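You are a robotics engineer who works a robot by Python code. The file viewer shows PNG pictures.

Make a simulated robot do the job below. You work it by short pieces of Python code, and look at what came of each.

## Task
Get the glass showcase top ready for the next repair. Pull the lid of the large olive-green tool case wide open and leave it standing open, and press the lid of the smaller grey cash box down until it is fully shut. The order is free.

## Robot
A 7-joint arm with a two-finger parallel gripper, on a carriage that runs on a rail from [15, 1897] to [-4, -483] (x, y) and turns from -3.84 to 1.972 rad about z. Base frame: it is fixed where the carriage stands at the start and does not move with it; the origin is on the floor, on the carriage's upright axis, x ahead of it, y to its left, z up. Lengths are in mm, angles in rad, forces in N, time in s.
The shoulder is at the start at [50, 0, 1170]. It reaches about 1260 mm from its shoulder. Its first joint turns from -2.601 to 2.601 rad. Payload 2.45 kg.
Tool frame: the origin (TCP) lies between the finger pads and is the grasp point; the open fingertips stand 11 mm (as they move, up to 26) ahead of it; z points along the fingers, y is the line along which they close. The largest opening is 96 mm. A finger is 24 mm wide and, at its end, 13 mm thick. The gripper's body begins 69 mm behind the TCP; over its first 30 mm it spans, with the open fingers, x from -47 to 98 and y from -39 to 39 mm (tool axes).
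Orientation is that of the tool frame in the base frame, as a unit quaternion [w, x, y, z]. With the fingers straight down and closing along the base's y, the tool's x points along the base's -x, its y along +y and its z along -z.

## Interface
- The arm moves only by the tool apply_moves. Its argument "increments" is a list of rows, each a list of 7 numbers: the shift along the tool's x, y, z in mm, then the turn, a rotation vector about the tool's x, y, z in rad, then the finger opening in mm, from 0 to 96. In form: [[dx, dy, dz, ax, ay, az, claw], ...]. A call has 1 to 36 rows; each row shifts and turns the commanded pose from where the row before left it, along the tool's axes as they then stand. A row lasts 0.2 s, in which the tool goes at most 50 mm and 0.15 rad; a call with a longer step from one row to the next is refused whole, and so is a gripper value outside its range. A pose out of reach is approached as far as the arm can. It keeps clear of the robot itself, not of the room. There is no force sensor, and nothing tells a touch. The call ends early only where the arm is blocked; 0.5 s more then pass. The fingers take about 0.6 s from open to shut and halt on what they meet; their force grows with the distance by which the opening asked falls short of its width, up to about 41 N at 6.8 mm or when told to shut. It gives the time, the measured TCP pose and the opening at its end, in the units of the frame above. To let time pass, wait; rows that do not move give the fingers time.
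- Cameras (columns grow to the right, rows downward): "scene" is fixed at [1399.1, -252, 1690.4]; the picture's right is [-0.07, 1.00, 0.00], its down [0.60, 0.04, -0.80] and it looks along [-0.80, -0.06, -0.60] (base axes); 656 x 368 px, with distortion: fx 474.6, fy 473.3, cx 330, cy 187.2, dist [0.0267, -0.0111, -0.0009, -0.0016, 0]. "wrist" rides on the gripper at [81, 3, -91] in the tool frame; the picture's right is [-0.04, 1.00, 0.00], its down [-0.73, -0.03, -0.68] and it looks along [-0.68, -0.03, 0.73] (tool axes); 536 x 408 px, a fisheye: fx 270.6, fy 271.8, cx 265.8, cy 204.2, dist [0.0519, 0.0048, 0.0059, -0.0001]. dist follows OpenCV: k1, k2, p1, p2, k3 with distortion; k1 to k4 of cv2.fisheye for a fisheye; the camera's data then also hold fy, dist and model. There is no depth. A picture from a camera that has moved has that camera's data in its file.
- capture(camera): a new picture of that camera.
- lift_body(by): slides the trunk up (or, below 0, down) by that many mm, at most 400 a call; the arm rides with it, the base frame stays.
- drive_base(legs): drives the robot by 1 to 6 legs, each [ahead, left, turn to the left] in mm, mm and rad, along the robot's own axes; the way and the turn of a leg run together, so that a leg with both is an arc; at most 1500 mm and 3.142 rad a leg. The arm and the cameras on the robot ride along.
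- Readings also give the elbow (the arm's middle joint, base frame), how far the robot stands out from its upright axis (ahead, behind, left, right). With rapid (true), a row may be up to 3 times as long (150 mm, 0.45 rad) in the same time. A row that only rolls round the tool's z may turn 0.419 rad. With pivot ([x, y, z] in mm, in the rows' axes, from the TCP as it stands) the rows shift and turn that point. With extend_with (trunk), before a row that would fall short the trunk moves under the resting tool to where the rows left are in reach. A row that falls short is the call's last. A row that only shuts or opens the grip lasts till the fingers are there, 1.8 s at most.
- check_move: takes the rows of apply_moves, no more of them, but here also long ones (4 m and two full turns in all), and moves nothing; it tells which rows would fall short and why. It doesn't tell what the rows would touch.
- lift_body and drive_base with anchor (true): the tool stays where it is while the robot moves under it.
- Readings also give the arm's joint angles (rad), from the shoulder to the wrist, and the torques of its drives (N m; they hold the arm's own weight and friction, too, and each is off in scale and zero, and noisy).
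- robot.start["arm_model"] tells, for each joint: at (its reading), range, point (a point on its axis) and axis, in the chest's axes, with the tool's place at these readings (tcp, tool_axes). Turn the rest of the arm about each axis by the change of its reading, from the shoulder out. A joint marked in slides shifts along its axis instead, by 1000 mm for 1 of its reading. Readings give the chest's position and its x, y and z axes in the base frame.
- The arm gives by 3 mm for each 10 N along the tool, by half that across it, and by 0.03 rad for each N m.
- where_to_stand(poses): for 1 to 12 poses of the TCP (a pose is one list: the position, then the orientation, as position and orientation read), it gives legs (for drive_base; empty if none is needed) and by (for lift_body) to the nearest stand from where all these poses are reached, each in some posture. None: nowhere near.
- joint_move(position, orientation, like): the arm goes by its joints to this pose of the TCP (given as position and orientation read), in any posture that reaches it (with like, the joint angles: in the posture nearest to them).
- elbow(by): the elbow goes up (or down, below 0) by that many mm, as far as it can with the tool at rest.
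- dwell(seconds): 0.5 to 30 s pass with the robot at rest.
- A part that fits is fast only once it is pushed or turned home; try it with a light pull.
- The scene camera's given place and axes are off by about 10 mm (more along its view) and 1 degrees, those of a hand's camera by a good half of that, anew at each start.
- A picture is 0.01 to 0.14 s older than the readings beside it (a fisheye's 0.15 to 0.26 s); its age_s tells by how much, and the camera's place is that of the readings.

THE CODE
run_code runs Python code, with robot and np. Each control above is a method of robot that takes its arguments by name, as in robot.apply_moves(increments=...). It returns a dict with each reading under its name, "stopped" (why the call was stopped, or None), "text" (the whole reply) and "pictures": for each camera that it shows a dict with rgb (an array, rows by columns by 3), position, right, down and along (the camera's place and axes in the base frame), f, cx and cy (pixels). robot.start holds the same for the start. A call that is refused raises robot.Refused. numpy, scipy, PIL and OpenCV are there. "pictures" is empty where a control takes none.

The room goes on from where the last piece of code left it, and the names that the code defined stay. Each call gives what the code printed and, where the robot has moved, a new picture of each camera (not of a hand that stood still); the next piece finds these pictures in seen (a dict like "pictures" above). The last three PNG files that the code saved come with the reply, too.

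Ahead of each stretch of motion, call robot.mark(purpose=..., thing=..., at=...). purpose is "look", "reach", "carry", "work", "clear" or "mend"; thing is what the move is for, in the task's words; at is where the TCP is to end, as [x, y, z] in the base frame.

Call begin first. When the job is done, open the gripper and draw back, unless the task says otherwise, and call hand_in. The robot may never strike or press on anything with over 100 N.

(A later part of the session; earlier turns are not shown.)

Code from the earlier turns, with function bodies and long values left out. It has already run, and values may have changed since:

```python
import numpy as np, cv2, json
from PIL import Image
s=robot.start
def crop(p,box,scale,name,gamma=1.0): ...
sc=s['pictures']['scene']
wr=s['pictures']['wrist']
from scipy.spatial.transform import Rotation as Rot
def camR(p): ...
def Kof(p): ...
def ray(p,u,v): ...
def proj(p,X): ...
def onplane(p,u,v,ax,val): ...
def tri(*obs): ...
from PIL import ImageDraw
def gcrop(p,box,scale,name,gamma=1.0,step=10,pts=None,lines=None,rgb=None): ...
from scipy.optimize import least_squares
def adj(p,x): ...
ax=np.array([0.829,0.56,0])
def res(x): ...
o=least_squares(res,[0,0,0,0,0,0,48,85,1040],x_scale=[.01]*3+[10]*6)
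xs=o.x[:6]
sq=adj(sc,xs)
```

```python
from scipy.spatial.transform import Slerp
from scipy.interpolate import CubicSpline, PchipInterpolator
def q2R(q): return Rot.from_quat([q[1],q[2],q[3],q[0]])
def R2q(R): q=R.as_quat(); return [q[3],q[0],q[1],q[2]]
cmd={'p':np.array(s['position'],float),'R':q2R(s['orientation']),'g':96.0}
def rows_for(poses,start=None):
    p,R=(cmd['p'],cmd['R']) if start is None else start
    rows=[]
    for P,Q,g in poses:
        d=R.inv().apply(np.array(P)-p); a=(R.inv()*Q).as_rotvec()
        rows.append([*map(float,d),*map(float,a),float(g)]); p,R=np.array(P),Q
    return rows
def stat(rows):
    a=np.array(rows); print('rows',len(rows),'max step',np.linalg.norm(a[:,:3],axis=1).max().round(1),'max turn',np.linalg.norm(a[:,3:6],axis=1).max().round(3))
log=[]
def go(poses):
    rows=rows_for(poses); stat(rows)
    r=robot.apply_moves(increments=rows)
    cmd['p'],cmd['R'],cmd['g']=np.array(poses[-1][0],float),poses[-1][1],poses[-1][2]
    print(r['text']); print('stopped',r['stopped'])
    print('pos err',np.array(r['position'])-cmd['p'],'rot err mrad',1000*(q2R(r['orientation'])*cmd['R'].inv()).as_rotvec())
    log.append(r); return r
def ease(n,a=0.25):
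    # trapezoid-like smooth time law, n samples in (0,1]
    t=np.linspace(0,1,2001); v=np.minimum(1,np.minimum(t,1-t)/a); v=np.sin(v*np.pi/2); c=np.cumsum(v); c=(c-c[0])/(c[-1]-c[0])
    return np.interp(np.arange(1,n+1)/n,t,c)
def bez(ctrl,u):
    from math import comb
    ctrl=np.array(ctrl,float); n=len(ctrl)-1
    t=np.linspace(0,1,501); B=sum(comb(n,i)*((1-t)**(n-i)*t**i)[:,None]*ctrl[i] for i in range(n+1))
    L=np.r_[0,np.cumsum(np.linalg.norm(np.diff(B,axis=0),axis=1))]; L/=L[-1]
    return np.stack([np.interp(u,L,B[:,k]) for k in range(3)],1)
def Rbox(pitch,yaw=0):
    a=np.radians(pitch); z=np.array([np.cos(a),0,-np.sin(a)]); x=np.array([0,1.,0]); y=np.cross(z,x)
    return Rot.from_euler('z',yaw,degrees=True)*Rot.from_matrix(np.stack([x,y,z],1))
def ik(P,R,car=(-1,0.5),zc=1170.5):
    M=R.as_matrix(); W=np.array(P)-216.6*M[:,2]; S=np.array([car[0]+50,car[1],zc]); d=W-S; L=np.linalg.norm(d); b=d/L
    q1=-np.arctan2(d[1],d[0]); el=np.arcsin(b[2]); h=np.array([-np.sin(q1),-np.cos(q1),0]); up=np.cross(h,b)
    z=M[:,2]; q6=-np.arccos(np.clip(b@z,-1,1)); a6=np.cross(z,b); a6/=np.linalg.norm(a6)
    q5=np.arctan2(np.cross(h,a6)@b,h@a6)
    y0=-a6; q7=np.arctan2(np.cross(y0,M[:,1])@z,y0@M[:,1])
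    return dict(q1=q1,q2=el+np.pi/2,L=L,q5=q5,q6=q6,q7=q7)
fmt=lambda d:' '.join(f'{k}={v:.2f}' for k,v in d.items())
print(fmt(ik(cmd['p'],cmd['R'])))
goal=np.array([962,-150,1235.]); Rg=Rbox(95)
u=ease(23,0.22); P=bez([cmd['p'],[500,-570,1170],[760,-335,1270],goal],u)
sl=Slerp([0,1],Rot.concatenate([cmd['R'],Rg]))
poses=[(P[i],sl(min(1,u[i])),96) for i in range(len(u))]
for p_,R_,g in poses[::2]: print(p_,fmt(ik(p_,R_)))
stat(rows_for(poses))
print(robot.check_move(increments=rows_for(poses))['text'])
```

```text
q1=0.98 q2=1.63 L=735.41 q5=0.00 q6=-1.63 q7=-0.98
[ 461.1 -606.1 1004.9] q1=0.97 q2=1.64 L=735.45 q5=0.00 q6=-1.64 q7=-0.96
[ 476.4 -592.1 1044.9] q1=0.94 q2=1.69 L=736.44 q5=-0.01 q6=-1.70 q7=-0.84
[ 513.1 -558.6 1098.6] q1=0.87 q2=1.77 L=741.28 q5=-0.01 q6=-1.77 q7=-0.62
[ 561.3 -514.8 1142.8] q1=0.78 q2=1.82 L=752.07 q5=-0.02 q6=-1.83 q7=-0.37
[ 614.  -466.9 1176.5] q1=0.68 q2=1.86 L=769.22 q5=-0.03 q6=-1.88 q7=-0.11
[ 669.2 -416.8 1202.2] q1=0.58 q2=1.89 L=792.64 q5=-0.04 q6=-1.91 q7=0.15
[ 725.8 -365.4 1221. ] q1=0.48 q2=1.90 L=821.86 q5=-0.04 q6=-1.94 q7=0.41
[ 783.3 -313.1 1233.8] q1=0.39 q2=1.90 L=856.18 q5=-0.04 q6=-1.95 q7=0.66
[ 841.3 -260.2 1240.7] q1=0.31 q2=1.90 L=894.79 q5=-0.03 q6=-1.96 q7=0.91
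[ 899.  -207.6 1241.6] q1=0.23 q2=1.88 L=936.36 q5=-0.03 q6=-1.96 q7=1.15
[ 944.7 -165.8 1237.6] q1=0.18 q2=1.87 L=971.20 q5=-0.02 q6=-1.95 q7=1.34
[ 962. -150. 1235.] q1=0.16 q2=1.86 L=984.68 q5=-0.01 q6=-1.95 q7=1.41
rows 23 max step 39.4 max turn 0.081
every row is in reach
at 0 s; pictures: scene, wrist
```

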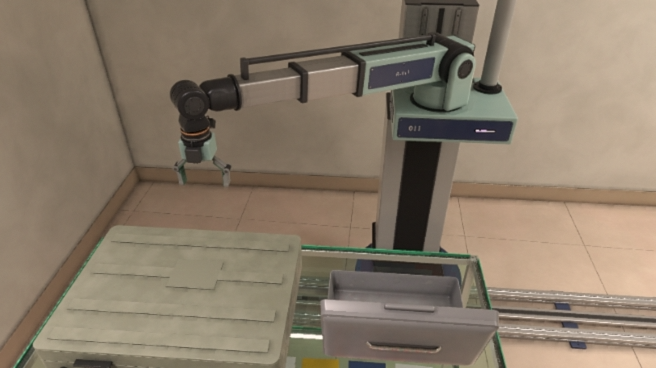

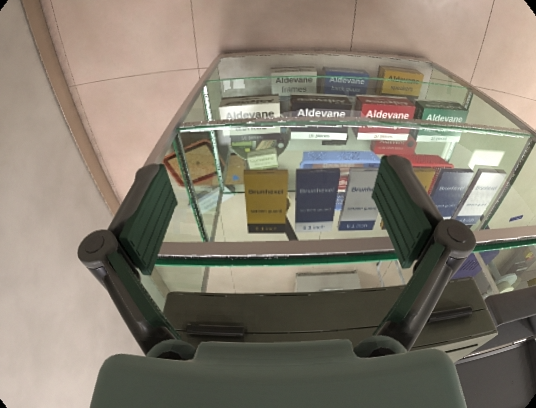

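```python
robot.mark(purpose='reach',thing='lid of the grey cash box',at=[962,-150,1235])
r=go(poses)
v1={k:dict(v) for k,v in r['pictures'].items()}
print({k:{a:b for a,b in v.items() if a!='rgb'} for k,v in v1.items()})
```

```text
rows 23 max step 39.4 max turn 0.081
time: 5.2
position: [963.5, -148.5, 1234.2]
orientation: [-0.032, 0.706, 0.707, -0.031]
finger_gap: 96.2
joint angles: [0.159, 1.859, 0.262, 0.262, -0.017, -1.948, 1.407]
joint torques: [-1.09, 34.11, 11.56, 9.35, -0.03, -0.01, 0.07]
elbow: [885.1, -134.9, 1419.1]
joints allow a turn about the tool's z of: [1.571, -4.363]
trunk travel left (down, up): [-675.0, 35.0]
robot x, y, heading: [-1.0, 1.0, 0.002]
stands out: [1035.0, 267.0, 2108.0, 694.0]
chest position: [-1.1, 0.5, 1170.5]
chest axes: [[1.0, 0.0, 0.0], [0.0, 1.0, 0.0], [0.0, 0.0, 1.0]]
stopped None
pos err [ 1.5  1.5 -0.8] rot err mrad [1.5 1.8 1.4]
{}
at 5 s; pictures: scene, wrist
```

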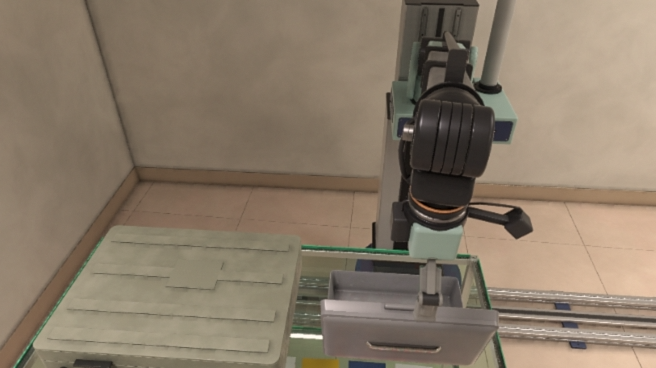

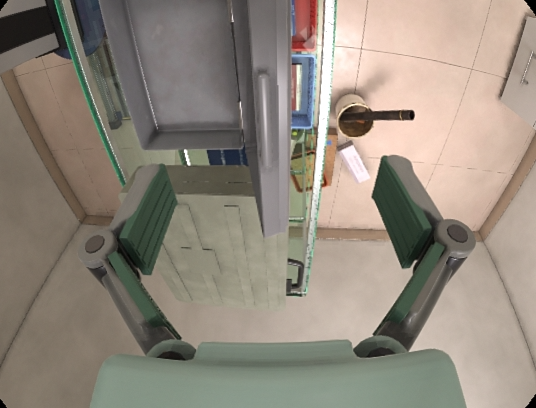

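```python
v1={k:dict(v) for k,v in seen.items()}; r1=log[-1]
print({k:{a:b for a,b in v.items() if a!='rgb'} for k,v in v1.items()})
w1=v1['wrist']; s1=v1['scene']
gcrop(w1,(90,0,340,250),5,'a.png',0.8)
gcrop(w1,(240,170,340,320),8,'b.png',0.7)
gcrop(s1,(370,180,540,340),7,'c.png',0.8)
```

```text
{'scene': {'position': array([1399.1, -252. , 1690.4]), 'right': array([-0.1,  1. ,  0. ]), 'down': array([ 0.6,  0. , -0.8]), 'along': array([-0.8, -0.1, -0.6]), 'f': 474.6, 'cx': 330.0, 'cy': 187.2, 'fy': 473.3, 'dist': array([ 0., -0., -0., -0.,  0.]), 'model': 'radial', 'age_s': 0.041}, 'wrist': {'position': array([ 975.1,  -67.4, 1324. ]), 'right': array([ 1. , -0. , -0.1]), 'down': array([ 0. , -0.7,  0.7]), 'along': array([-0.1, -0.7, -0.7]), 'f': 270.6, 'cx': 265.8, 'cy': 204.2, 'fy': 271.8, 'dist': array([ 0.1,  0. ,  0. , -0. ]), 'model': 'fisheye', 'age_s': 0.199}}
at 5 s; pictures: a.png, b.png, c.png
```

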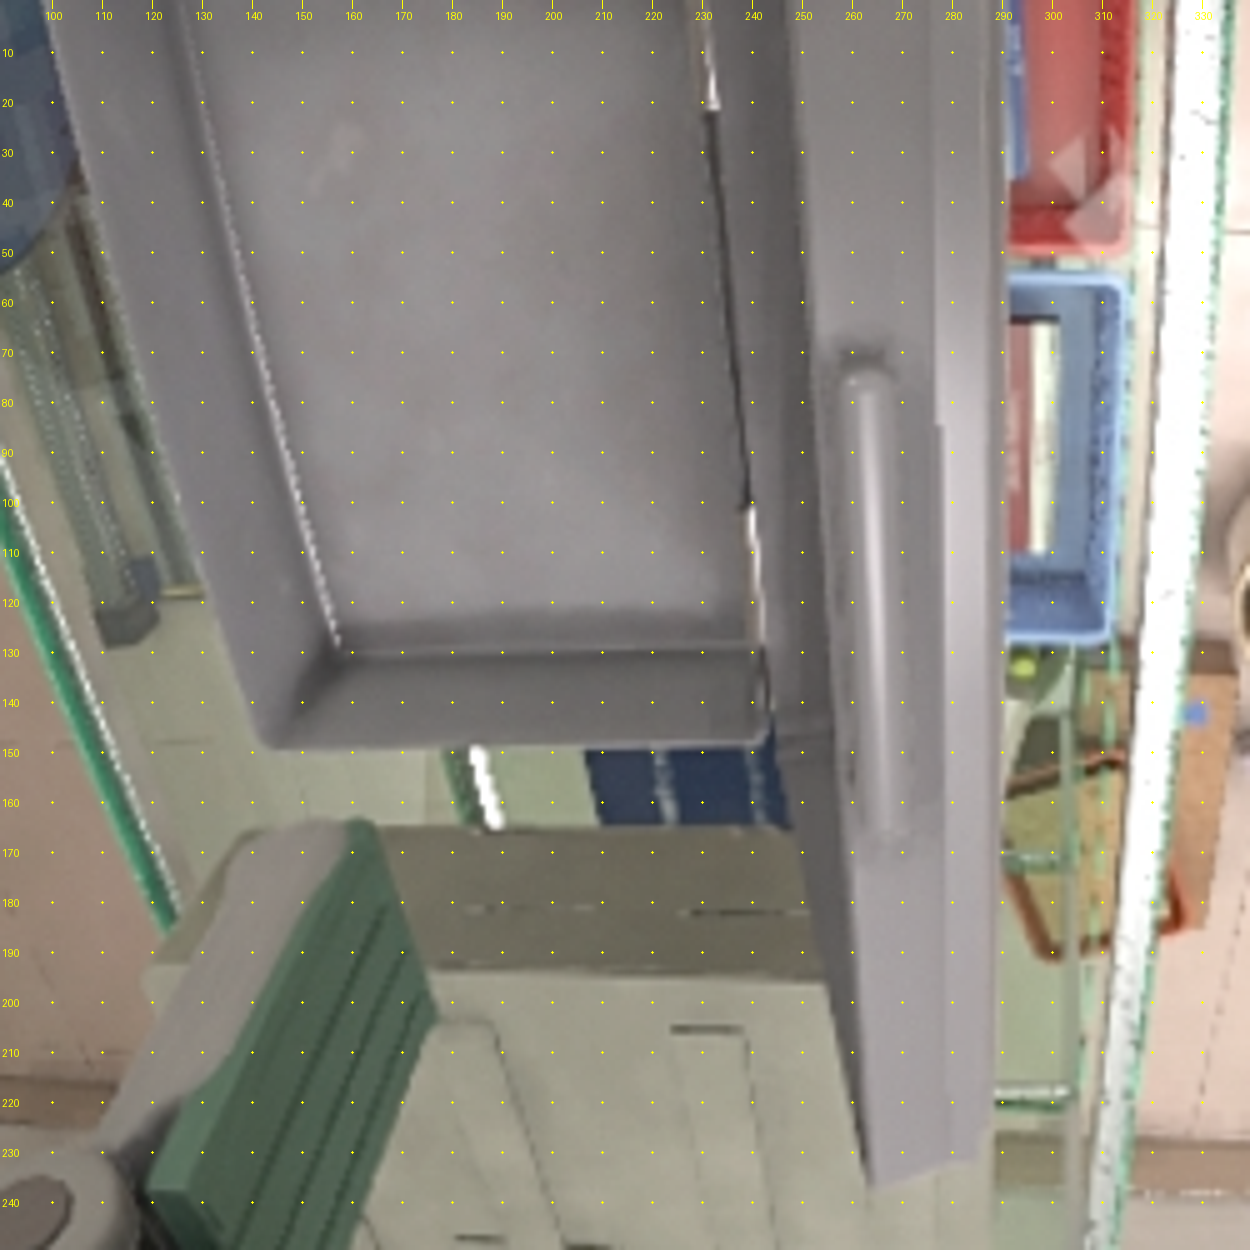

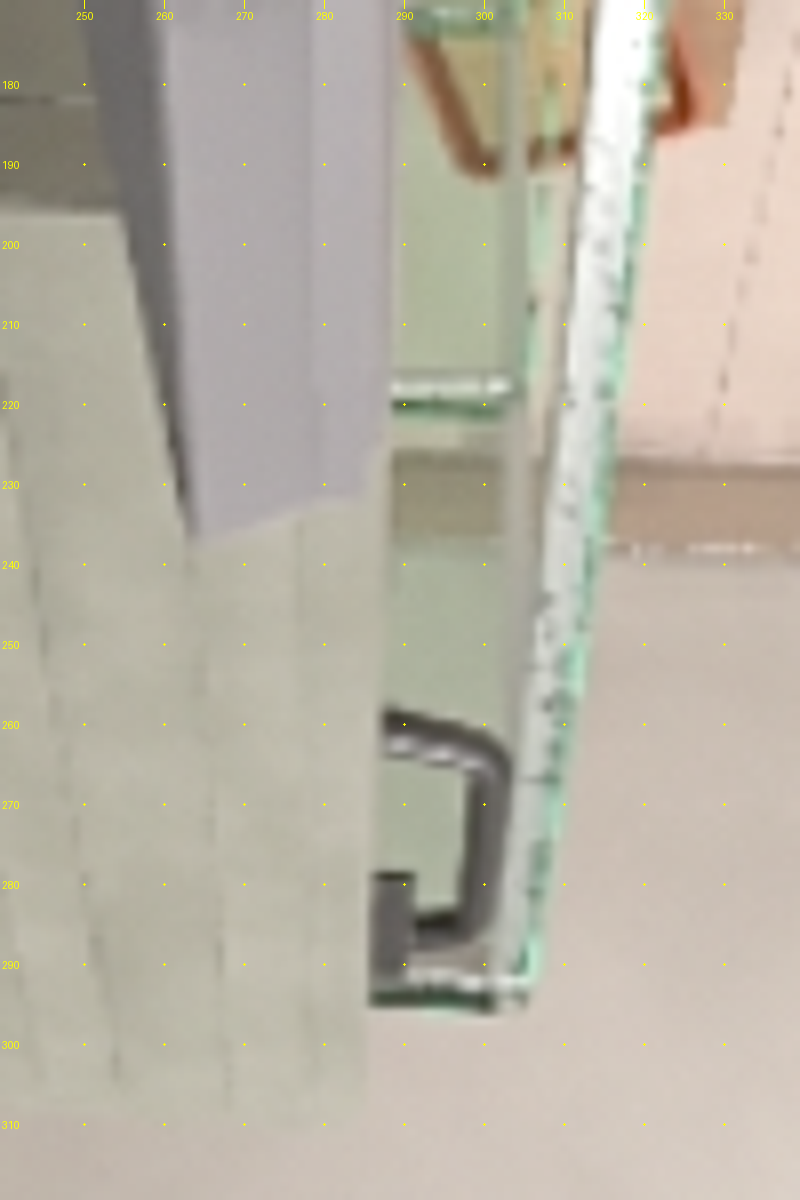

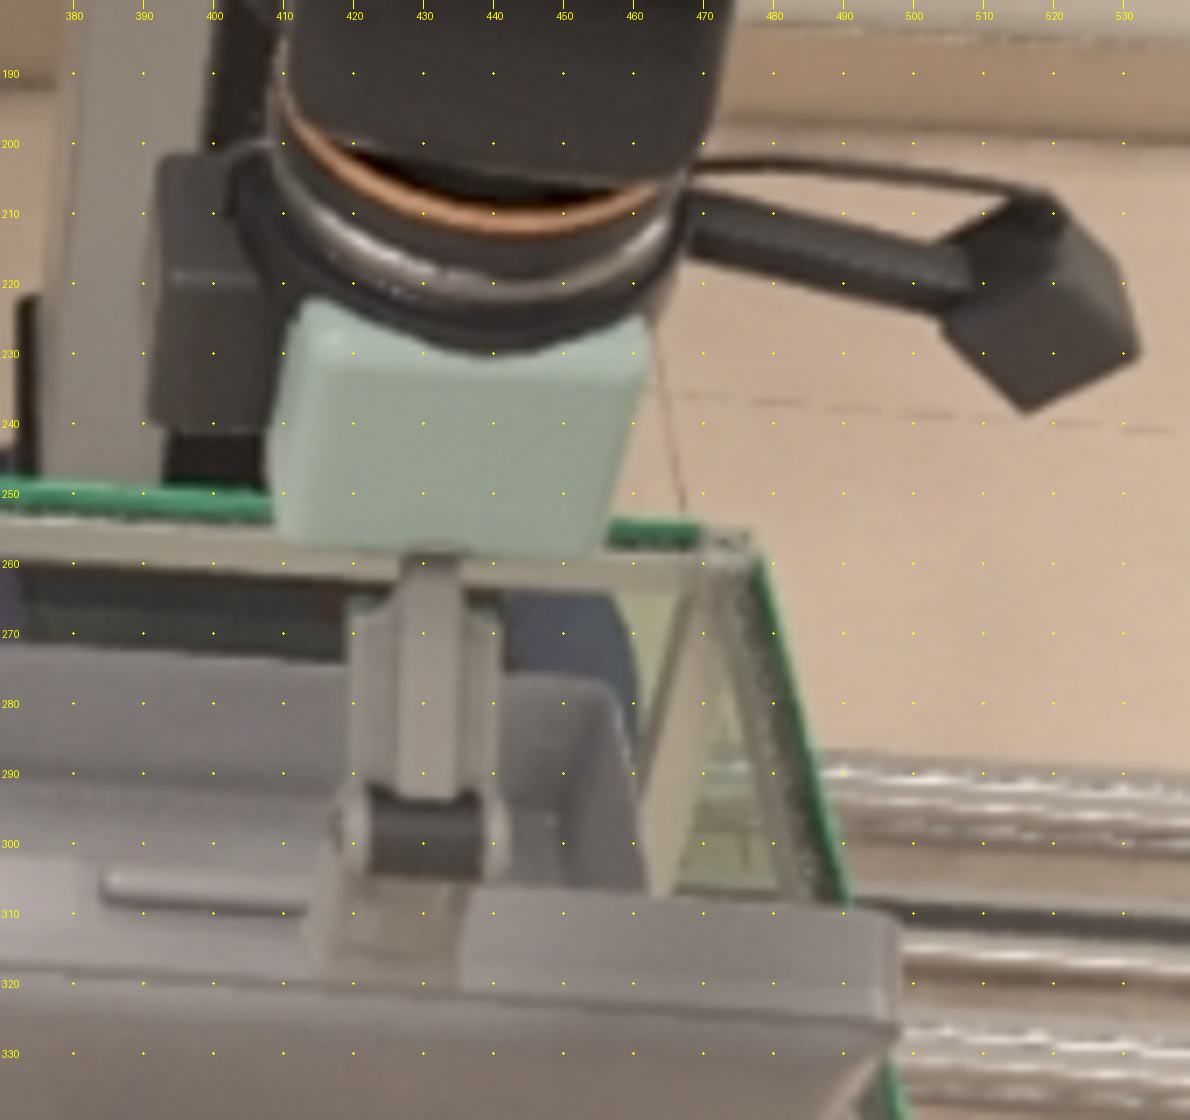

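```python
gcrop(w1,(70,150,200,290),8,'a.png',0.7)
gcrop(w1,(350,140,480,280),8,'b.png',0.7)
gcrop(sc,(20,330,140,368),14,'c.png',0.6)
```

```text
at 5 s; pictures: a.png, b.png, c.png
```

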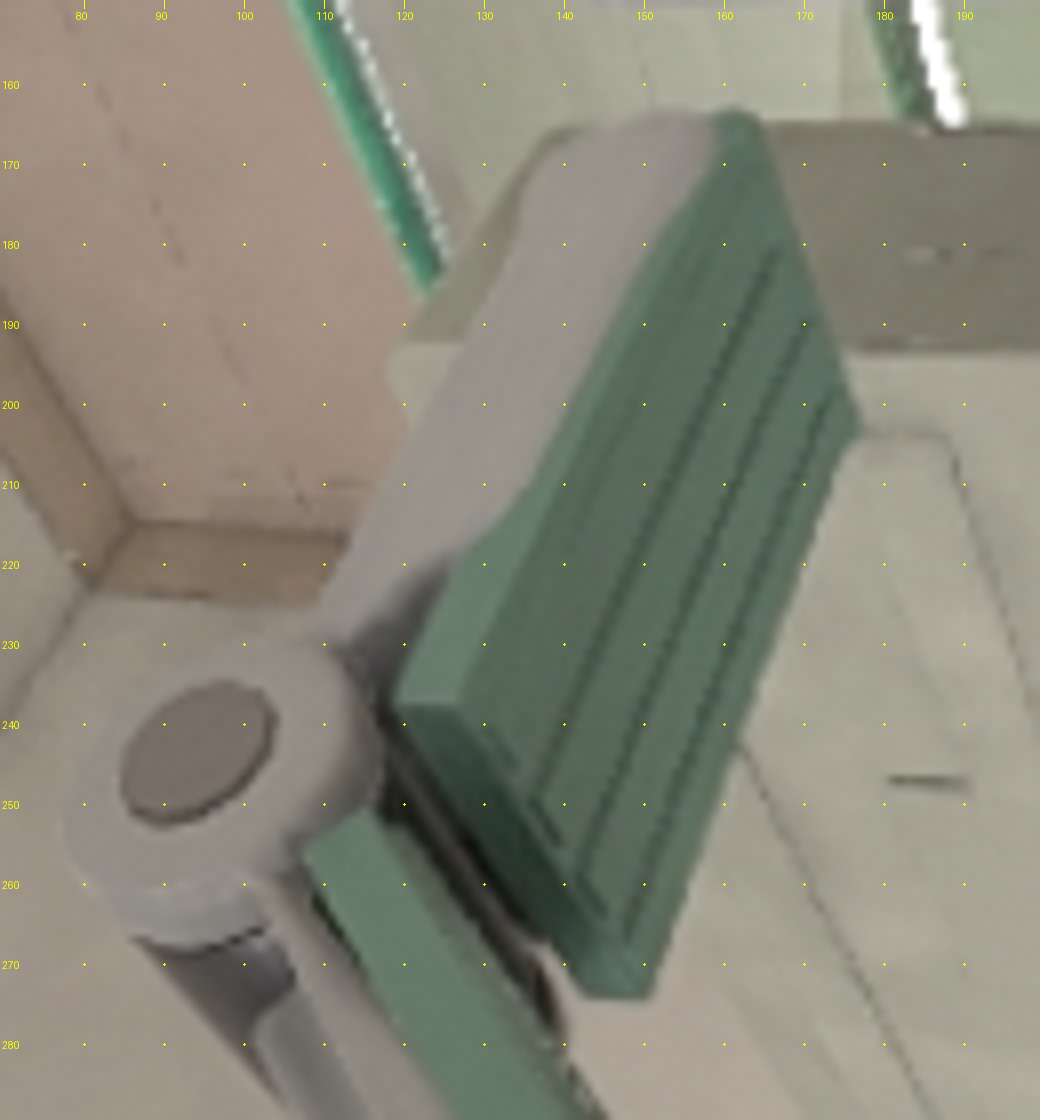

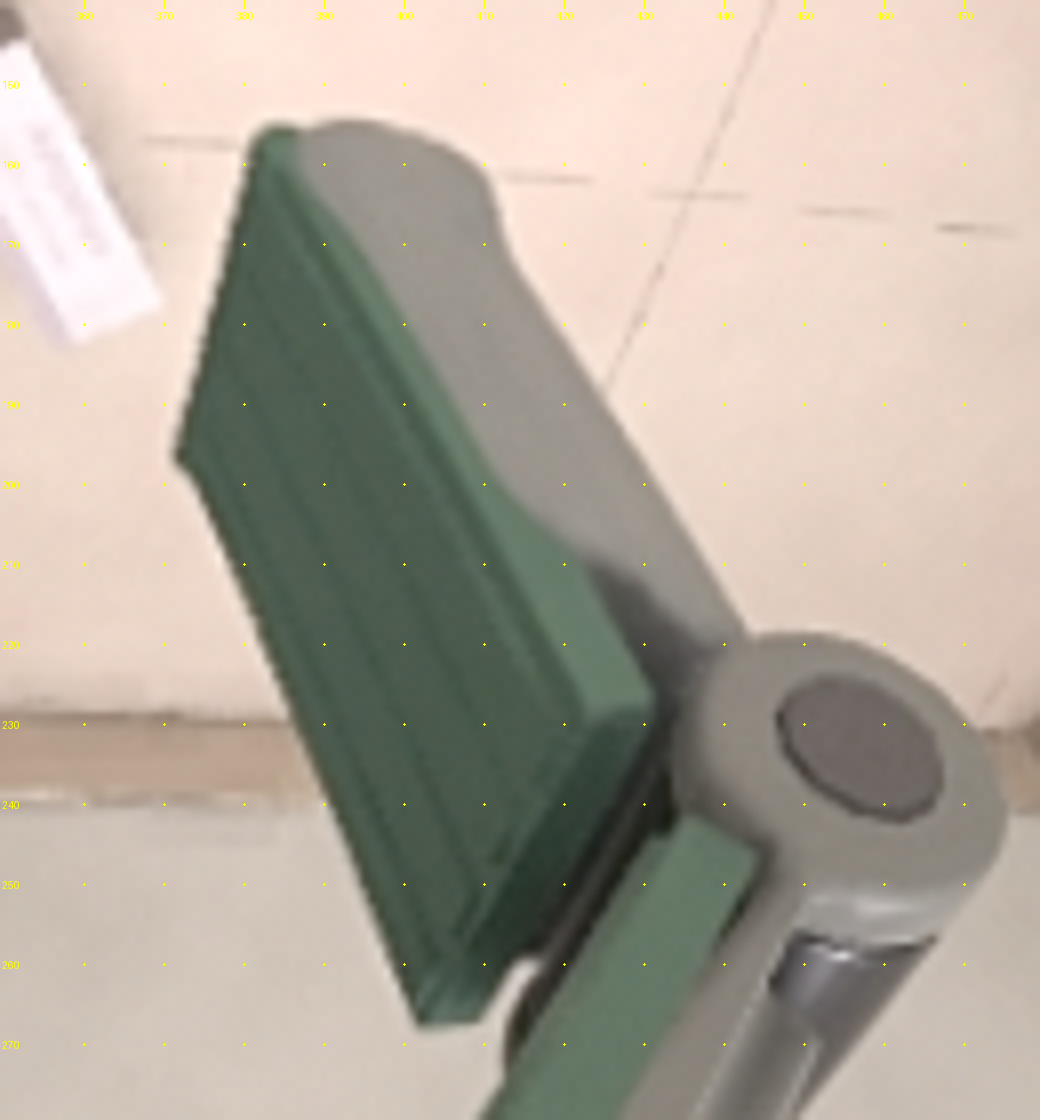

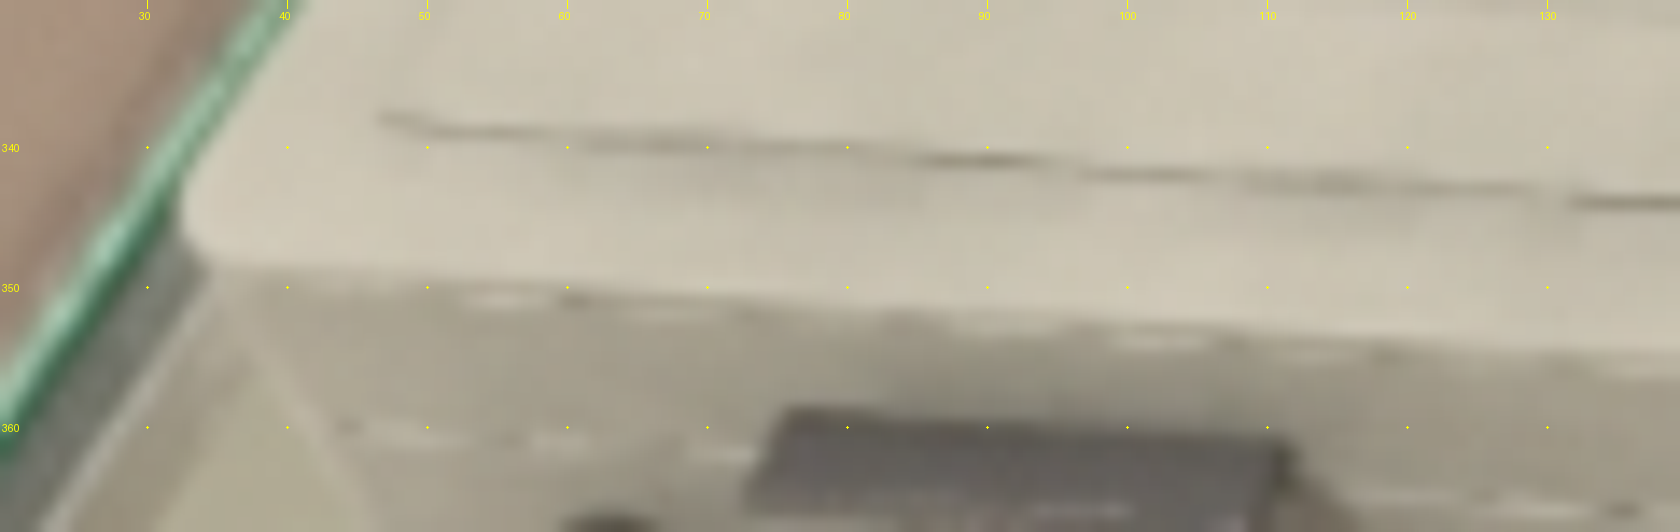

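```python
np.set_printoptions(precision=2,suppress=True,linewidth=160)
def toolpose(r): return np.array(r['position'],float),q2R(r['orientation'])
P0,R0=toolpose(s); P1,R1=toolpose(r1)
# nominal wrist camera in the tool frame (from start picture)
wn=dict(wr); wn['position']=R0.inv().apply(wr['position']-P0)
for k in ('right','down','along'): wn[k]=R0.inv().apply(wr[k])
print(wn['position'],wn['right'],wn['down'],wn['along'])
def wadj(p,Rt,xw):
    # correct a wrist picture with tool-frame mount error xw
    return adj(p,np.r_[Rt.apply(xw[:3]),Rt.apply(xw[3:6])])
fing=[((164.3,164.3),(381.3,156.3),'tn'),((177,202.7),(371,196.7),'tf'),((127,237.5),(422.5,229),'bn'),((150.5,274.2),(402,267.5),'bf'),((94.3,243.6),(457,233),'k')]
def fres(xw,f):
    q=adj(wn,xw); hw,zt,zb,kx,ky,kz=f; r=[]
    X={'tn':(hw,48.1,zt),'tf':(-hw,48.1,zt),'bn':(hw,48.1,zb),'bf':(-hw,48.1,zb),'k':(kx,ky,kz)}
    for a,b,n in fing:
        x=np.array(X[n]); r+=list((proj(q,x*[1,-1,1])[0]-a)/0.7)+list((proj(q,x)[0]-b)/0.7)
    return r+[(hw-11.5)/1,(zt-11)/1.0,(kx-13)/3]
o=least_squares(lambda x:np.array(fres(x[:6],x[6:])+list(x[:3]/0.01)+list(x[3:6]/5)),[0]*6+[11,11,-25,13,60,-30],x_scale=[.01]*3+[5]*9)
print(o.x[:3]*57.3,o.x[3:],o.fun)
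xw0=o.x.copy()
```

```text
[ 81.1    4.38 -91.39] [-0.04  1.    0.  ] [-0.73 -0.03 -0.68] [-0.68 -0.03  0.73]
[0.08 1.05 0.41] [ -9.22  -3.85   5.05  11.1   10.8  -32.09  12.88  58.91 -36.69] [-0.8  -0.13  0.69  0.61 -1.43 -1.1   1.62 -1.45  1.6  -0.58 -0.94 -0.83  0.35  1.63 -0.8   1.53 -0.22 -0.01 -0.21  0.02 -0.4  -0.2  -0.04  0.15  1.83  0.72
 -1.84 -0.77  1.01]
at 5 s; pictures: none, as the robot has not moved
```

```python
names='sx sy sz tx ty tz wx wy wz ux uy uz hw zt zb kx ky kz d1 d2 zr zg gx gyaw cx cy cyaw D W ztop zseam bx by byaw d w zrim th t ho'.split()
x0=dict(zip(names,[*xs,*xw0,38,94,1046,935,612,0,816,-540,0,303,400,1017,985,815,-148,0,165,250,990,1.85,27,1]))
def frames(m):
    def C(x,y,z): return np.array([m['cx'],m['cy'],0])+Rot.from_euler('z',m['cyaw']).apply([x*m['D']/2,y*m['W']/2,0])+[0,0,z]
    Rb=Rot.from_euler('z',m['byaw'])
    def B(x,y,z): return np.array([m['bx'],m['by'],0])+Rb.apply([x*m['d']/2,y*m['w']/2,0])+[0,0,z]
    def L(rad,y,n,th=None): # rad 0..1 from hinge side to front, n 0..1 rim to top
        th=m['th'] if th is None else th
        er=np.array([-np.cos(th),0,np.sin(th)]); en=np.array([np.sin(th),0,np.cos(th)])
        return B(1,y,m['zrim'])+Rb.apply([m['ho'],0,0]+er*(rad*m['d']+m['ho'])+en*(n*m['t']+0.5))
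    return C,B,L
def edges(m):
    C,B,L=frames(m); zt,zs,zg,zr=m['ztop'],m['zseam'],m['zg'],m['zrim']
    E={}
    for n,z in (('t',zt),('s',zs),('b',zg)):
        E['c'+n+'B']=(C(-1,-1,z),C(-1,1,z));E['c'+n+'F']=(C(1,-1,z),C(1,1,z));E['c'+n+'L']=(C(-1,-1,z),C(1,-1,z));E['c'+n+'R']=(C(-1,1,z),C(1,1,z))
    for n,z in (('r',zr),('b',zg)):
        E['b'+n+'F']=(B(-1,-1,z),B(-1,1,z));E['b'+n+'B']=(B(1,-1,z),B(1,1,z));E['b'+n+'L']=(B(-1,-1,z),B(1,-1,z));E['b'+n+'R']=(B(-1,1,z),B(1,1,z))
    for n,k in (('r',0),('t',1)):
        E['l'+n+'F']=(L(1,-1,k),L(1,1,k));E['l'+n+'B']=(L(0,-1,k),L(0,1,k));E['l'+n+'L']=(L(0,-1,k),L(1,-1,k));E['l'+n+'R']=(L(0,1,k),L(1,1,k))
    E['lfL']=(L(1,-1,0),L(1,-1,1));E['lfR']=(L(1,1,0),L(1,1,1))
    E['g']=(np.array([m['gx']+m['gyaw']*400,-780,zg]),np.array([m['gx']-m['gyaw']*400,20,zg]))
    return E
OBS={'s':{'ctB':[(126.2,225),(291.2,234.3)],'ctL':[(107.8,231.2),(33.7,341.2)],'ctF':[(40,348.4),(130,354.2),(266.2,363.3)],'ctR':[(299.5,244.5),(279.5,354.5)],'csF':[(50,360.7),(120,365.2)],
 'g':[(304,244.4),(467,254.5)],'brF':[(337,269.8),(453.3,276.3)],'brL':[(329.5,274.5),(327.3,297.6)],'brR':[(458.5,282),(462,305.8)],'lrF':[(325.8,298.8),(492,309.5)],'ltF':[(325.8,315.8),(492,326.4)],
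 'ltB':[(332,355.5),(465.8,364.5)],'lfL':[(319.9,304.5)],'lfR':[(498.3,319.5)],'ltR':[(487,340.8),(473.3,360.8)]},
 'w0':{'g':[(239.5,264.9),(379.5,259.5),(519.5,246.5)],'cbB':[(179.5,291.5),(279.5,293.1),(389.5,286.7),(463.5,277.5)],'csB':[(259.5,332.7),(369.5,326.3),(477.5,309.9)],'ctB':[(450,343.2),(490,333.5)],'ctR':[(490,337.7),(460,358)],
 'bbF':[(495,294.3),(530,286)],'brF':[(505,322.3),(530,314.7)],'brB':[(470,355.5),(505,345.3)]},
 'w1':{'brF':[(101,10),(121,85),(139,140)],'brL':[(160,149.3),(230,148.7)],'brB':[(232,25),(239,98),(243,140)],'lrF':[(248,10),(254,90),(260,180),(263.5,230)],'ltF':[(289,10),(291,100),(289,190)],'lfL':[(268,236),(282,232)],'lrL':[(248,165),(255,200)],
 'cbR':[(175,165),(240,165.3)],'csR':[(190,181.3),(240,182)],'ctR':[(180,193.5),(250,195.7)],'ctF':[(287.5,240),(285.3,300)],'ctL':[(245,307.5),(280,309)]}}
PICS={'s':(sc,None),'w0':(wr,R0),'w1':(w1,R1)}
def cams(m):
    xs_=np.array([m[k] for k in names[:6]]); xw_=np.array([m[k] for k in names[6:12]])
    return {k:(adj(p,xs_) if Rt is None else wadj(p,Rt,xw_)) for k,(p,Rt) in PICS.items()},xs_,xw_
RC={}
def camray(k,u,v):
    if (k,u,v) not in RC:
        p=PICS[k][0]; RC[(k,u,v)]=camR(p)@ray(p,u,v)[1]
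    return RC[(k,u,v)]
SPTS=[(P0+R0.apply([-12,-54,11]),(180.7,183.7),1.0),(P0+R0.apply([-12,54,11]),(225.5,186),1.0)]
def resid(x,show=False):
    m=dict(zip(names,x)); Q,xs_,xw_=cams(m); E=edges(m); r=[]
    for k,ob in OBS.items():
        q=Q[k]; Rc=camR(q)
        for e,pts in ob.items():
            a,b=E[e]; n=np.cross(a-q['position'],b-q['position']); n/=np.linalg.norm(n)
            rr=[(Rc.T@camray(k,u,v))@n*q['f']/0.7 for u,v in pts]; r+=rr
            if show: print(k,e,np.array(rr)*0.7)
    q=Q['s']; W=P0+[0,0,216.6]; S=np.array([49,0.5,1170.5]); rr=[]
    for X,uv,sg in SPTS+[(W+m['d1']*ax,(193.5,105.3),0.8),(W,(188.6,99),1.5),(S+m['d2']*ax,(464.7,68.5),0.8),([49,0.5,m['zr']],(439,97),2),(P1+R1.apply([0,m['ky'],m['kz']]),(430.5,298.5),1.2),(P1+R1.apply([0,57,9]),(423.5,319.5),1.5)]:
        rr+=list((proj(q,X)[0]-uv)/sg)
    for (a,b) in [((405,141),(393.5,248)),((439.5,141),(423,250))]:
        A=onplane(q,*a,0,-100);B=onplane(q,*b,0,-100); rr.append((A[1]-B[1])/5)
    if show: print('robot',np.array(rr))
    r+=rr; rr=list(np.array(fres(xw_,[m[k] for k in names[12:18]]))/1.5)
    if show: print('fingers',np.array(rr))
    r+=rr+list(xs_[:3]/0.017)+list(xs_[3:]/12)+list(xw_[:3]/0.01)+list(xw_[3:]/6)+[(m['d1']-42)/10,(m['d2']-85)/20,(m['zr']-1040)/20,(m['ho']-1)/2]
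    return np.array(r)
def fit(x0,show=True):
    o=least_squares(resid,[x0[k] for k in names],x_scale='jac',loss='soft_l1',f_scale=1.5)
    m=dict(zip(names,o.x)); sd=np.sqrt(np.diag(np.linalg.inv(o.jac.T@o.jac)))
    print(' '.join(f'{k}={m[k]:.3f}±{e:.3f}' if e<0.1 else f'{k}={m[k]:.1f}±{e:.1f}' for k,e in zip(names,sd)))
    if show: resid(o.x,True)
    return m
m=fit(x0)
def overlay(k,box,scale,name,m,gamma=0.8,pic=None,keys=None):
    Q,_,_=cams(m); q=Q[k]; E=edges(m)
    Ls=[proj(q,a+(b-a)*np.linspace(0,1,20)[:,None]) for n,(a,b) in E.items() if keys is None or n[0] in keys]
    gcrop(pic or PICS[k][0],box,scale,name,gamma,step=0,lines=Ls)
overlay('s',(0,200,540,368),3,'a.png',m); overlay('w1',(80,0,360,330),4,'b.png',m); overlay('w0',(140,240,536,408),4,'c.png',m,0.5)
```

```text
sx=0.006±0.002 sy=0.010±0.004 sz=-0.010±0.002 tx=-7.0±2.1 ty=11.4±2.3 tz=-9.5±4.3 wx=0.007±0.002 wy=-0.007±0.003 wz=0.010±0.002 ux=-7.4±0.4 uy=-3.2±0.4 uz=5.6±2.0 hw=11.3±0.3 zt=8.9±1.8 zb=-33.1±1.9 kx=9.0±1.5 ky=63.3±1.4 kz=-34.1±2.2 d1=37.9±4.1 d2=93.0±3.9 zr=1045.8±6.6 zg=937.1±1.6 gx=607.7±1.3 gyaw=-0.020±0.005 cx=812.1±1.0 cy=-543.4±1.5 cyaw=-0.009±0.004 D=300.4±1.6 W=397.9±2.3 ztop=1015.6±1.8 zseam=983.7±1.7 bx=816.2±1.2 by=-155.0±1.0 byaw=-0.007±0.003 d=166.1±1.1 w=246.6±1.6 zrim=989.5±2.0 th=1.846±0.005 t=24.2±0.4 ho=-0.6±0.8
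s ctB [-0.27  0.18]
s ctL [0.55 0.06]
s ctF [-0.1   0.01  0.24]
s ctR [-0.26 -0.41]
s csF [0.17 0.21]
s g [0.46 0.22]
s brF [0.23 0.06]
s brL [0.26 0.21]
s brR [-1.24 -0.25]
s lrF [-0.58 -0.08]
s ltF [0.1  0.17]
s ltB [-0.13 -0.19]
s lfL [0.23]
s lfR [-0.41]
s ltR [-1.33 -1.09]
w0 g [ 0.41 -0.66 -0.31]
w0 cbB [-0.35  0.07  0.12 -0.11]
w0 csB [ 0.24 -0.32  0.09]
w0 ctB [0.42 0.18]
w0 ctR [ 0.5  -0.23]
w0 bbF [1.14 0.56]
w0 brF [-0.75 -1.15]
w0 brB [1.   0.57]
w1 brF [-0.03 -0.13  0.25]
w1 brL [-0.53 -0.07]
w1 brB [ 0.09  0.17 -0.09]
w1 lrF [-0.26  0.33  0.06 -0.04]
w1 ltF [-0.43  1.07  0.12]
w1 lfL [ 0.6  -0.99]
w1 lrL [-0.34  0.63]
w1 cbR [0.11 0.07]
w1 csR [ 0.29 -0.03]
w1 ctR [0.08 0.15]
w1 ctF [-0.26 -0.26]
w1 ctL [-0.46 -1.46]
robot [ 0.43  0.7  -0.81  0.25  0.28 -0.05 -0.17 -0.41  0.16 -0.48 -1.49 -0.07 -0.72 -0.19  0.44 -2.87 -0.89 -1.49]
fingers [-1.34 -0.62  1.71 -0.04 -1.04 -1.14  1.75 -1.1   1.14 -0.21 -0.96  0.3   1.04  0.46 -1.49  1.17  0.   -0.46  0.09  0.39 -0.14 -1.39 -0.89]
at 5 s; pictures: a.png, b.png, c.png
```

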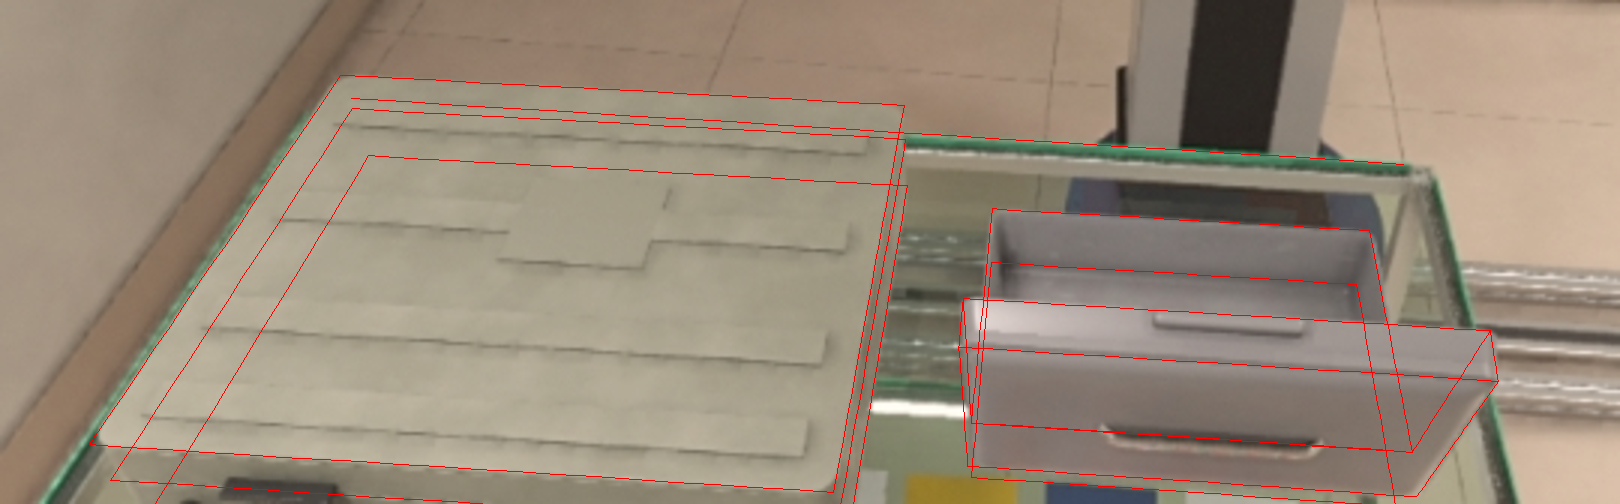

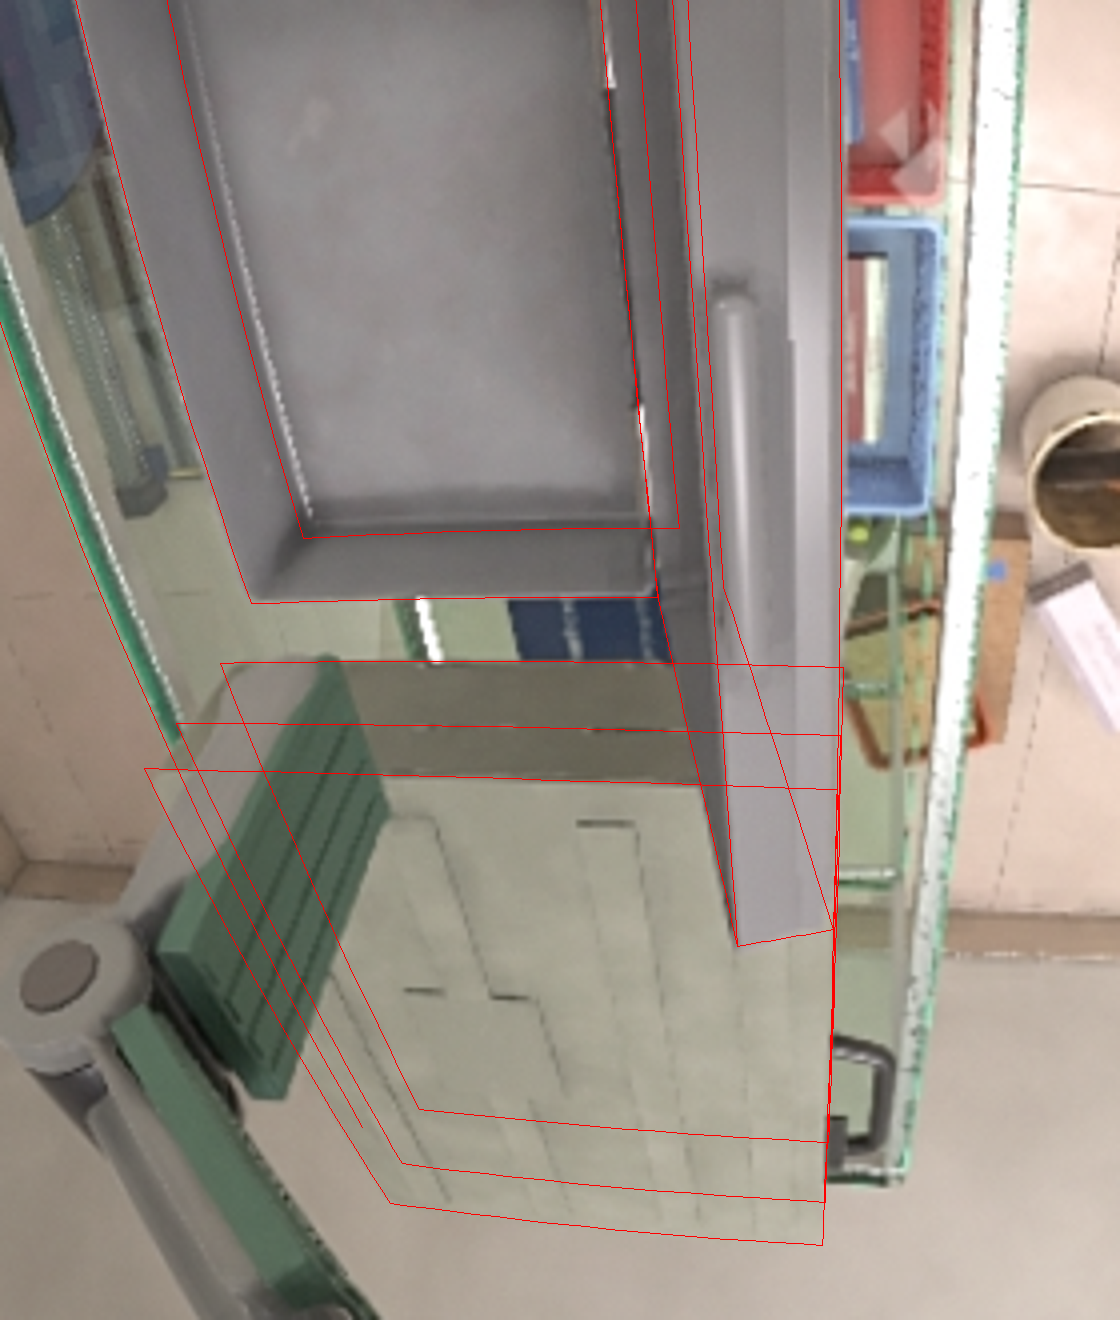

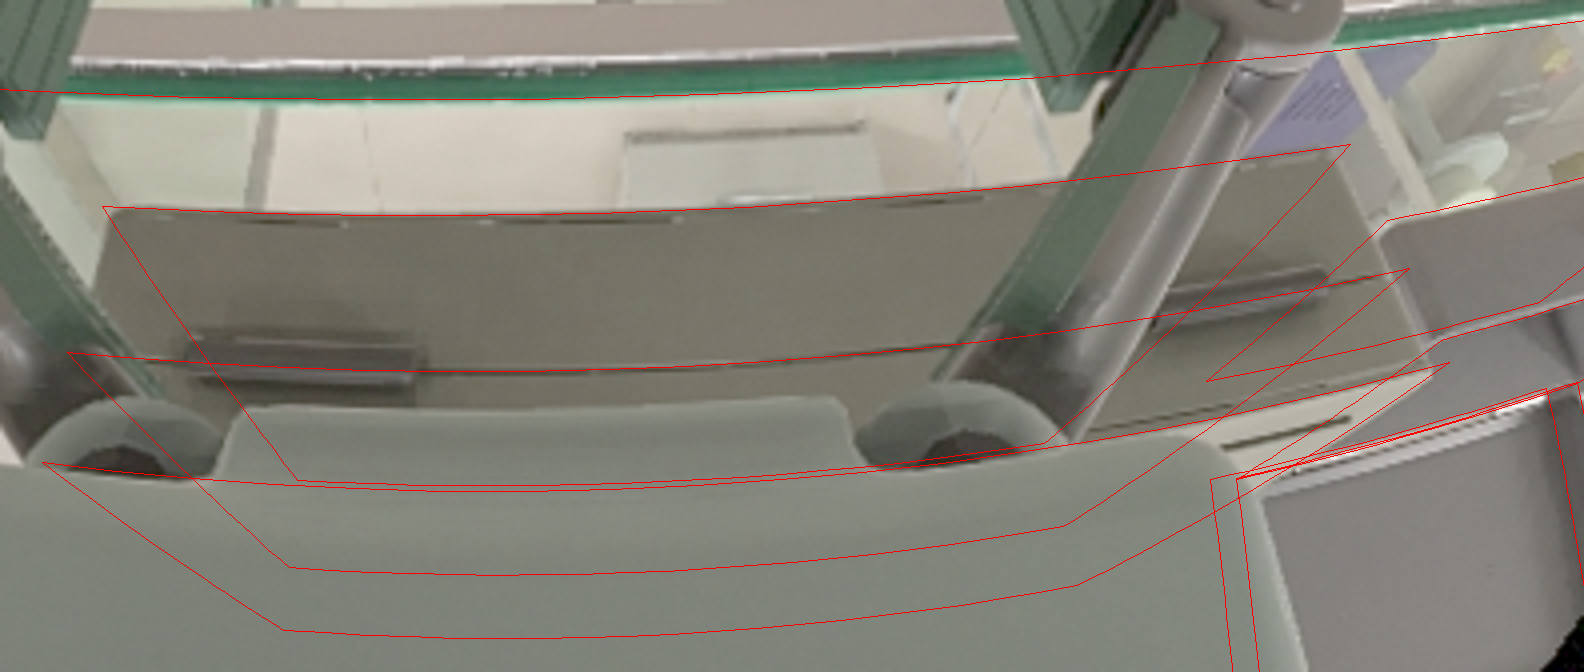

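```python
Q,_,_=cams(m); C,B,L=frames(m)
print('front',C(1,-1,1000),C(1,0,1000),C(1,1,1000))
for n,uv in dict(tabL=(75.5,358.7),tabR=(111.5,361)).items(): print(n,onplane(Q['s'],*uv,0,961))
print('tab outer L',[onplane(Q['s'],72.5,365.7,2,z) for z in (990,995,1000)])
print('tab near root/ outer',[ (onplane(Q['w1'],286,278.7,2,z),onplane(Q['w1'],291.3,278.7,2,z),onplane(Q['w1'],291,292,2,z)) for z in (975,985,995)])
print('handle',[ (onplane(Q['w1'],288,261,2,z),onplane(Q['w1'],300.5,268,2,z),onplane(Q['w1'],298,284,2,z),onplane(Q['w1'],291,285.5,2,z)) for z in (950,960,970)])
print('small dark',[onplane(Q['s'],63,366.5,0,x) for x in (961,970,980,990)])
print('bar',[ (onplane(Q['w1'],286,294,2,z),onplane(Q['w1'],301,294.5,2,z)) for z in (937,960,980)])
print('glass far edge',onplane(Q['w1'],313,230,2,937),onplane(Q['w1'],334,10,2,937))
print('bead',tri((Q['s'],385.5,306),(Q['w1'],265.5,163)),tri((Q['s'],433,308.8),(Q['w1'],263,76)))
print('lid',L(1,0,0),L(1,0,1),L(0,0,0))
```

```text
front [ 960.39 -743.74 1000.  ] [ 962.24 -544.8  1000.  ] [ 964.08 -345.85 1000.  ]
tabL [ 961.   -675.6   993.32]
tabR [ 961.   -616.84  992.41]
tab outer L [array([ 971.51, -676.16,  990.  ]), array([ 974.55, -673.01,  995.  ]), array([ 977.6 , -669.86, 1000.  ])]
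tab near root/ outer [(array([ 959.62, -646.42,  975.  ]), array([ 972.45, -645.34,  975.  ]), array([ 973.37, -712.97,  975.  ])), (array([ 959.97, -629.79,  985.  ]), array([ 972.42, -628.74,  985.  ]), array([ 973.31, -694.4 ,  985.  ])), (array([ 960.31, -613.15,  995.  ]), array([ 972.39, -612.14,  995.  ]), array([ 973.25, -675.83,  995.  ]))]
handle [(array([ 962.81, -606.79,  950.  ]), array([ 993.78, -634.72,  950.  ]), array([ 991.07, -712.86,  950.  ]), array([ 972.6 , -722.48,  950.  ])), (array([ 963.05, -592.36,  960.  ]), array([ 993.17, -619.53,  960.  ]), array([ 990.53, -695.55,  960.  ]), array([ 972.57, -704.91,  960.  ])), (array([ 963.28, -577.93,  970.  ]), array([ 992.56, -604.35,  970.  ]), array([ 990.  , -678.25,  970.  ]), array([ 972.54, -687.34,  970.  ]))]
small dark [array([ 961.  , -704.18,  968.86]), array([ 970.  , -694.51,  983.72]), array([ 980.  , -683.75, 1000.24]), array([ 990.  , -673.  , 1016.75])]
bar [(array([ 959.18, -797.39,  937.  ]), array([1003.35, -796.53,  937.  ])), (array([ 959.92, -753.84,  960.  ]), array([1001.43, -753.04,  960.  ])), (array([ 960.56, -715.98,  980.  ]), array([ 999.76, -715.22,  980.  ]))]
glass far edge [1014.31 -507.9   937.  ] [1020.43  -97.44  937.  ]
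bead (array([ 950.97, -188.34, 1152.86]), [1.8, 1.8]) (array([ 952.42, -122.84, 1153.53]), [1.5, 1.5])
lid [ 944.2  -155.87 1148.7 ] [ 967.51 -156.04 1142.12] [ 899.01 -155.55  988.82]
at 5 s; pictures: none, as the robot has not moved
```

```python
qn=adj(wn,np.array([m[k] for k in names[6:12]]))
for xx in (5,10,15): print('pivot',onplane(qn,170,357,0,xx),onplane(qn,381,353,0,xx))
def tipadv(G):
    l=64.; dy0=41.2; dy=dy0-(96-G)/2
    return 11+np.sqrt(l*l-dy*dy)-np.sqrt(l*l-dy0*dy0)
print([ (G,round(tipadv(G),1)) for G in (96,80,70,60,44,20,0)])
H=np.array([899.0,-155.5,989.3]); LD=166.; LT=24.3; G=44.
def boxpose(th,a,dl,pitch):
    t=np.radians(th); er=np.array([-np.cos(t),0,np.sin(t)]); en=np.array([np.sin(t),0,np.cos(t)])
    U=H+er*(LD-a)+en*(LT+dl); R=Rbox(pitch,-0.4); M=R.as_matrix()
    return U-tipadv(G)*M[:,2]-G/2*M[:,1],R
key=np.array([[105.8,22,10,97],[90,25,5,88],[60,30,2,71],[30,35,1,52],[16,36,1,45.5],[12,29,1,45],[8.5,21,0.5,45],[4,19,0,45],[0,19,0,45],[0,19,-4,45]],float)
kp=np.array([boxpose(*k)[0] for k in key]); sk=np.r_[0,np.cumsum(np.linalg.norm(np.diff(kp,axis=0),axis=1))]
fk=PchipInterpolator(sk,key); print(sk)
import matplotlib; matplotlib.use('Agg'); import matplotlib.pyplot as plt
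fig,axp=plt.subplots(figsize=(11,10))
axp.plot([733,733,899,899],[989.3,937,937,989.3],'k')
for ss in np.r_[np.linspace(0,sk[3],5),sk[4:]]:
    k=fk(ss); p,R=boxpose(*k); M=R.as_matrix(); t=np.radians(k[0]); er=np.array([-np.cos(t),0,np.sin(t)]); en=np.array([np.sin(t),0,np.cos(t)])
    lid=np.array([H+er*a+en*b for a,b in [(LD,0),(LD,4),(LD+5,7),(LD,11),(LD,LT),(0,LT),(0,0)]]); l,=axp.plot(lid[:,0],lid[:,2],lw=0.7)
    for sg in (1,-1):
        F=np.array([p+M[:,2]*(tipadv(G)-a)+sg*M[:,1]*(G/2+b) for a,b in [(0,0),(0,13),(44,13),(44,0),(0,0)]]); axp.plot(F[:,0],F[:,2],color=l.get_color())
    print(k,p,fmt(ik(p,R)))
axp.set_aspect('equal'); axp.grid(); fig.savefig('a.png')
```

```text
pivot [  5.   -26.91 -68.34] [  5.    26.66 -68.08]
pivot [ 10.   -24.87 -69.61] [ 10.    24.8  -69.37]
pivot [ 15.   -22.82 -70.87] [ 15.    22.95 -70.66]
[(96, np.float64(11.0)), (80, np.float64(16.7)), (70, np.float64(19.5)), (60, np.float64(21.7)), (44, np.float64(24.2)), (20, np.float64(25.9)), (0, np.float64(25.7))]
[  0.    47.62 129.93 209.81 245.42 258.37 271.56 284.15 294.55 298.55]
Traceback (most recent call last):
  File "code14", line 16, in <module>
    import matplotlib; matplotlib.use('Agg'); import matplotlib.pyplot as plt
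    ^^^^^^^^^^^^^^^^^
ModuleNotFoundError: No module named 'matplotlib'
at 5 s; pictures: none, as the robot has not moved
```

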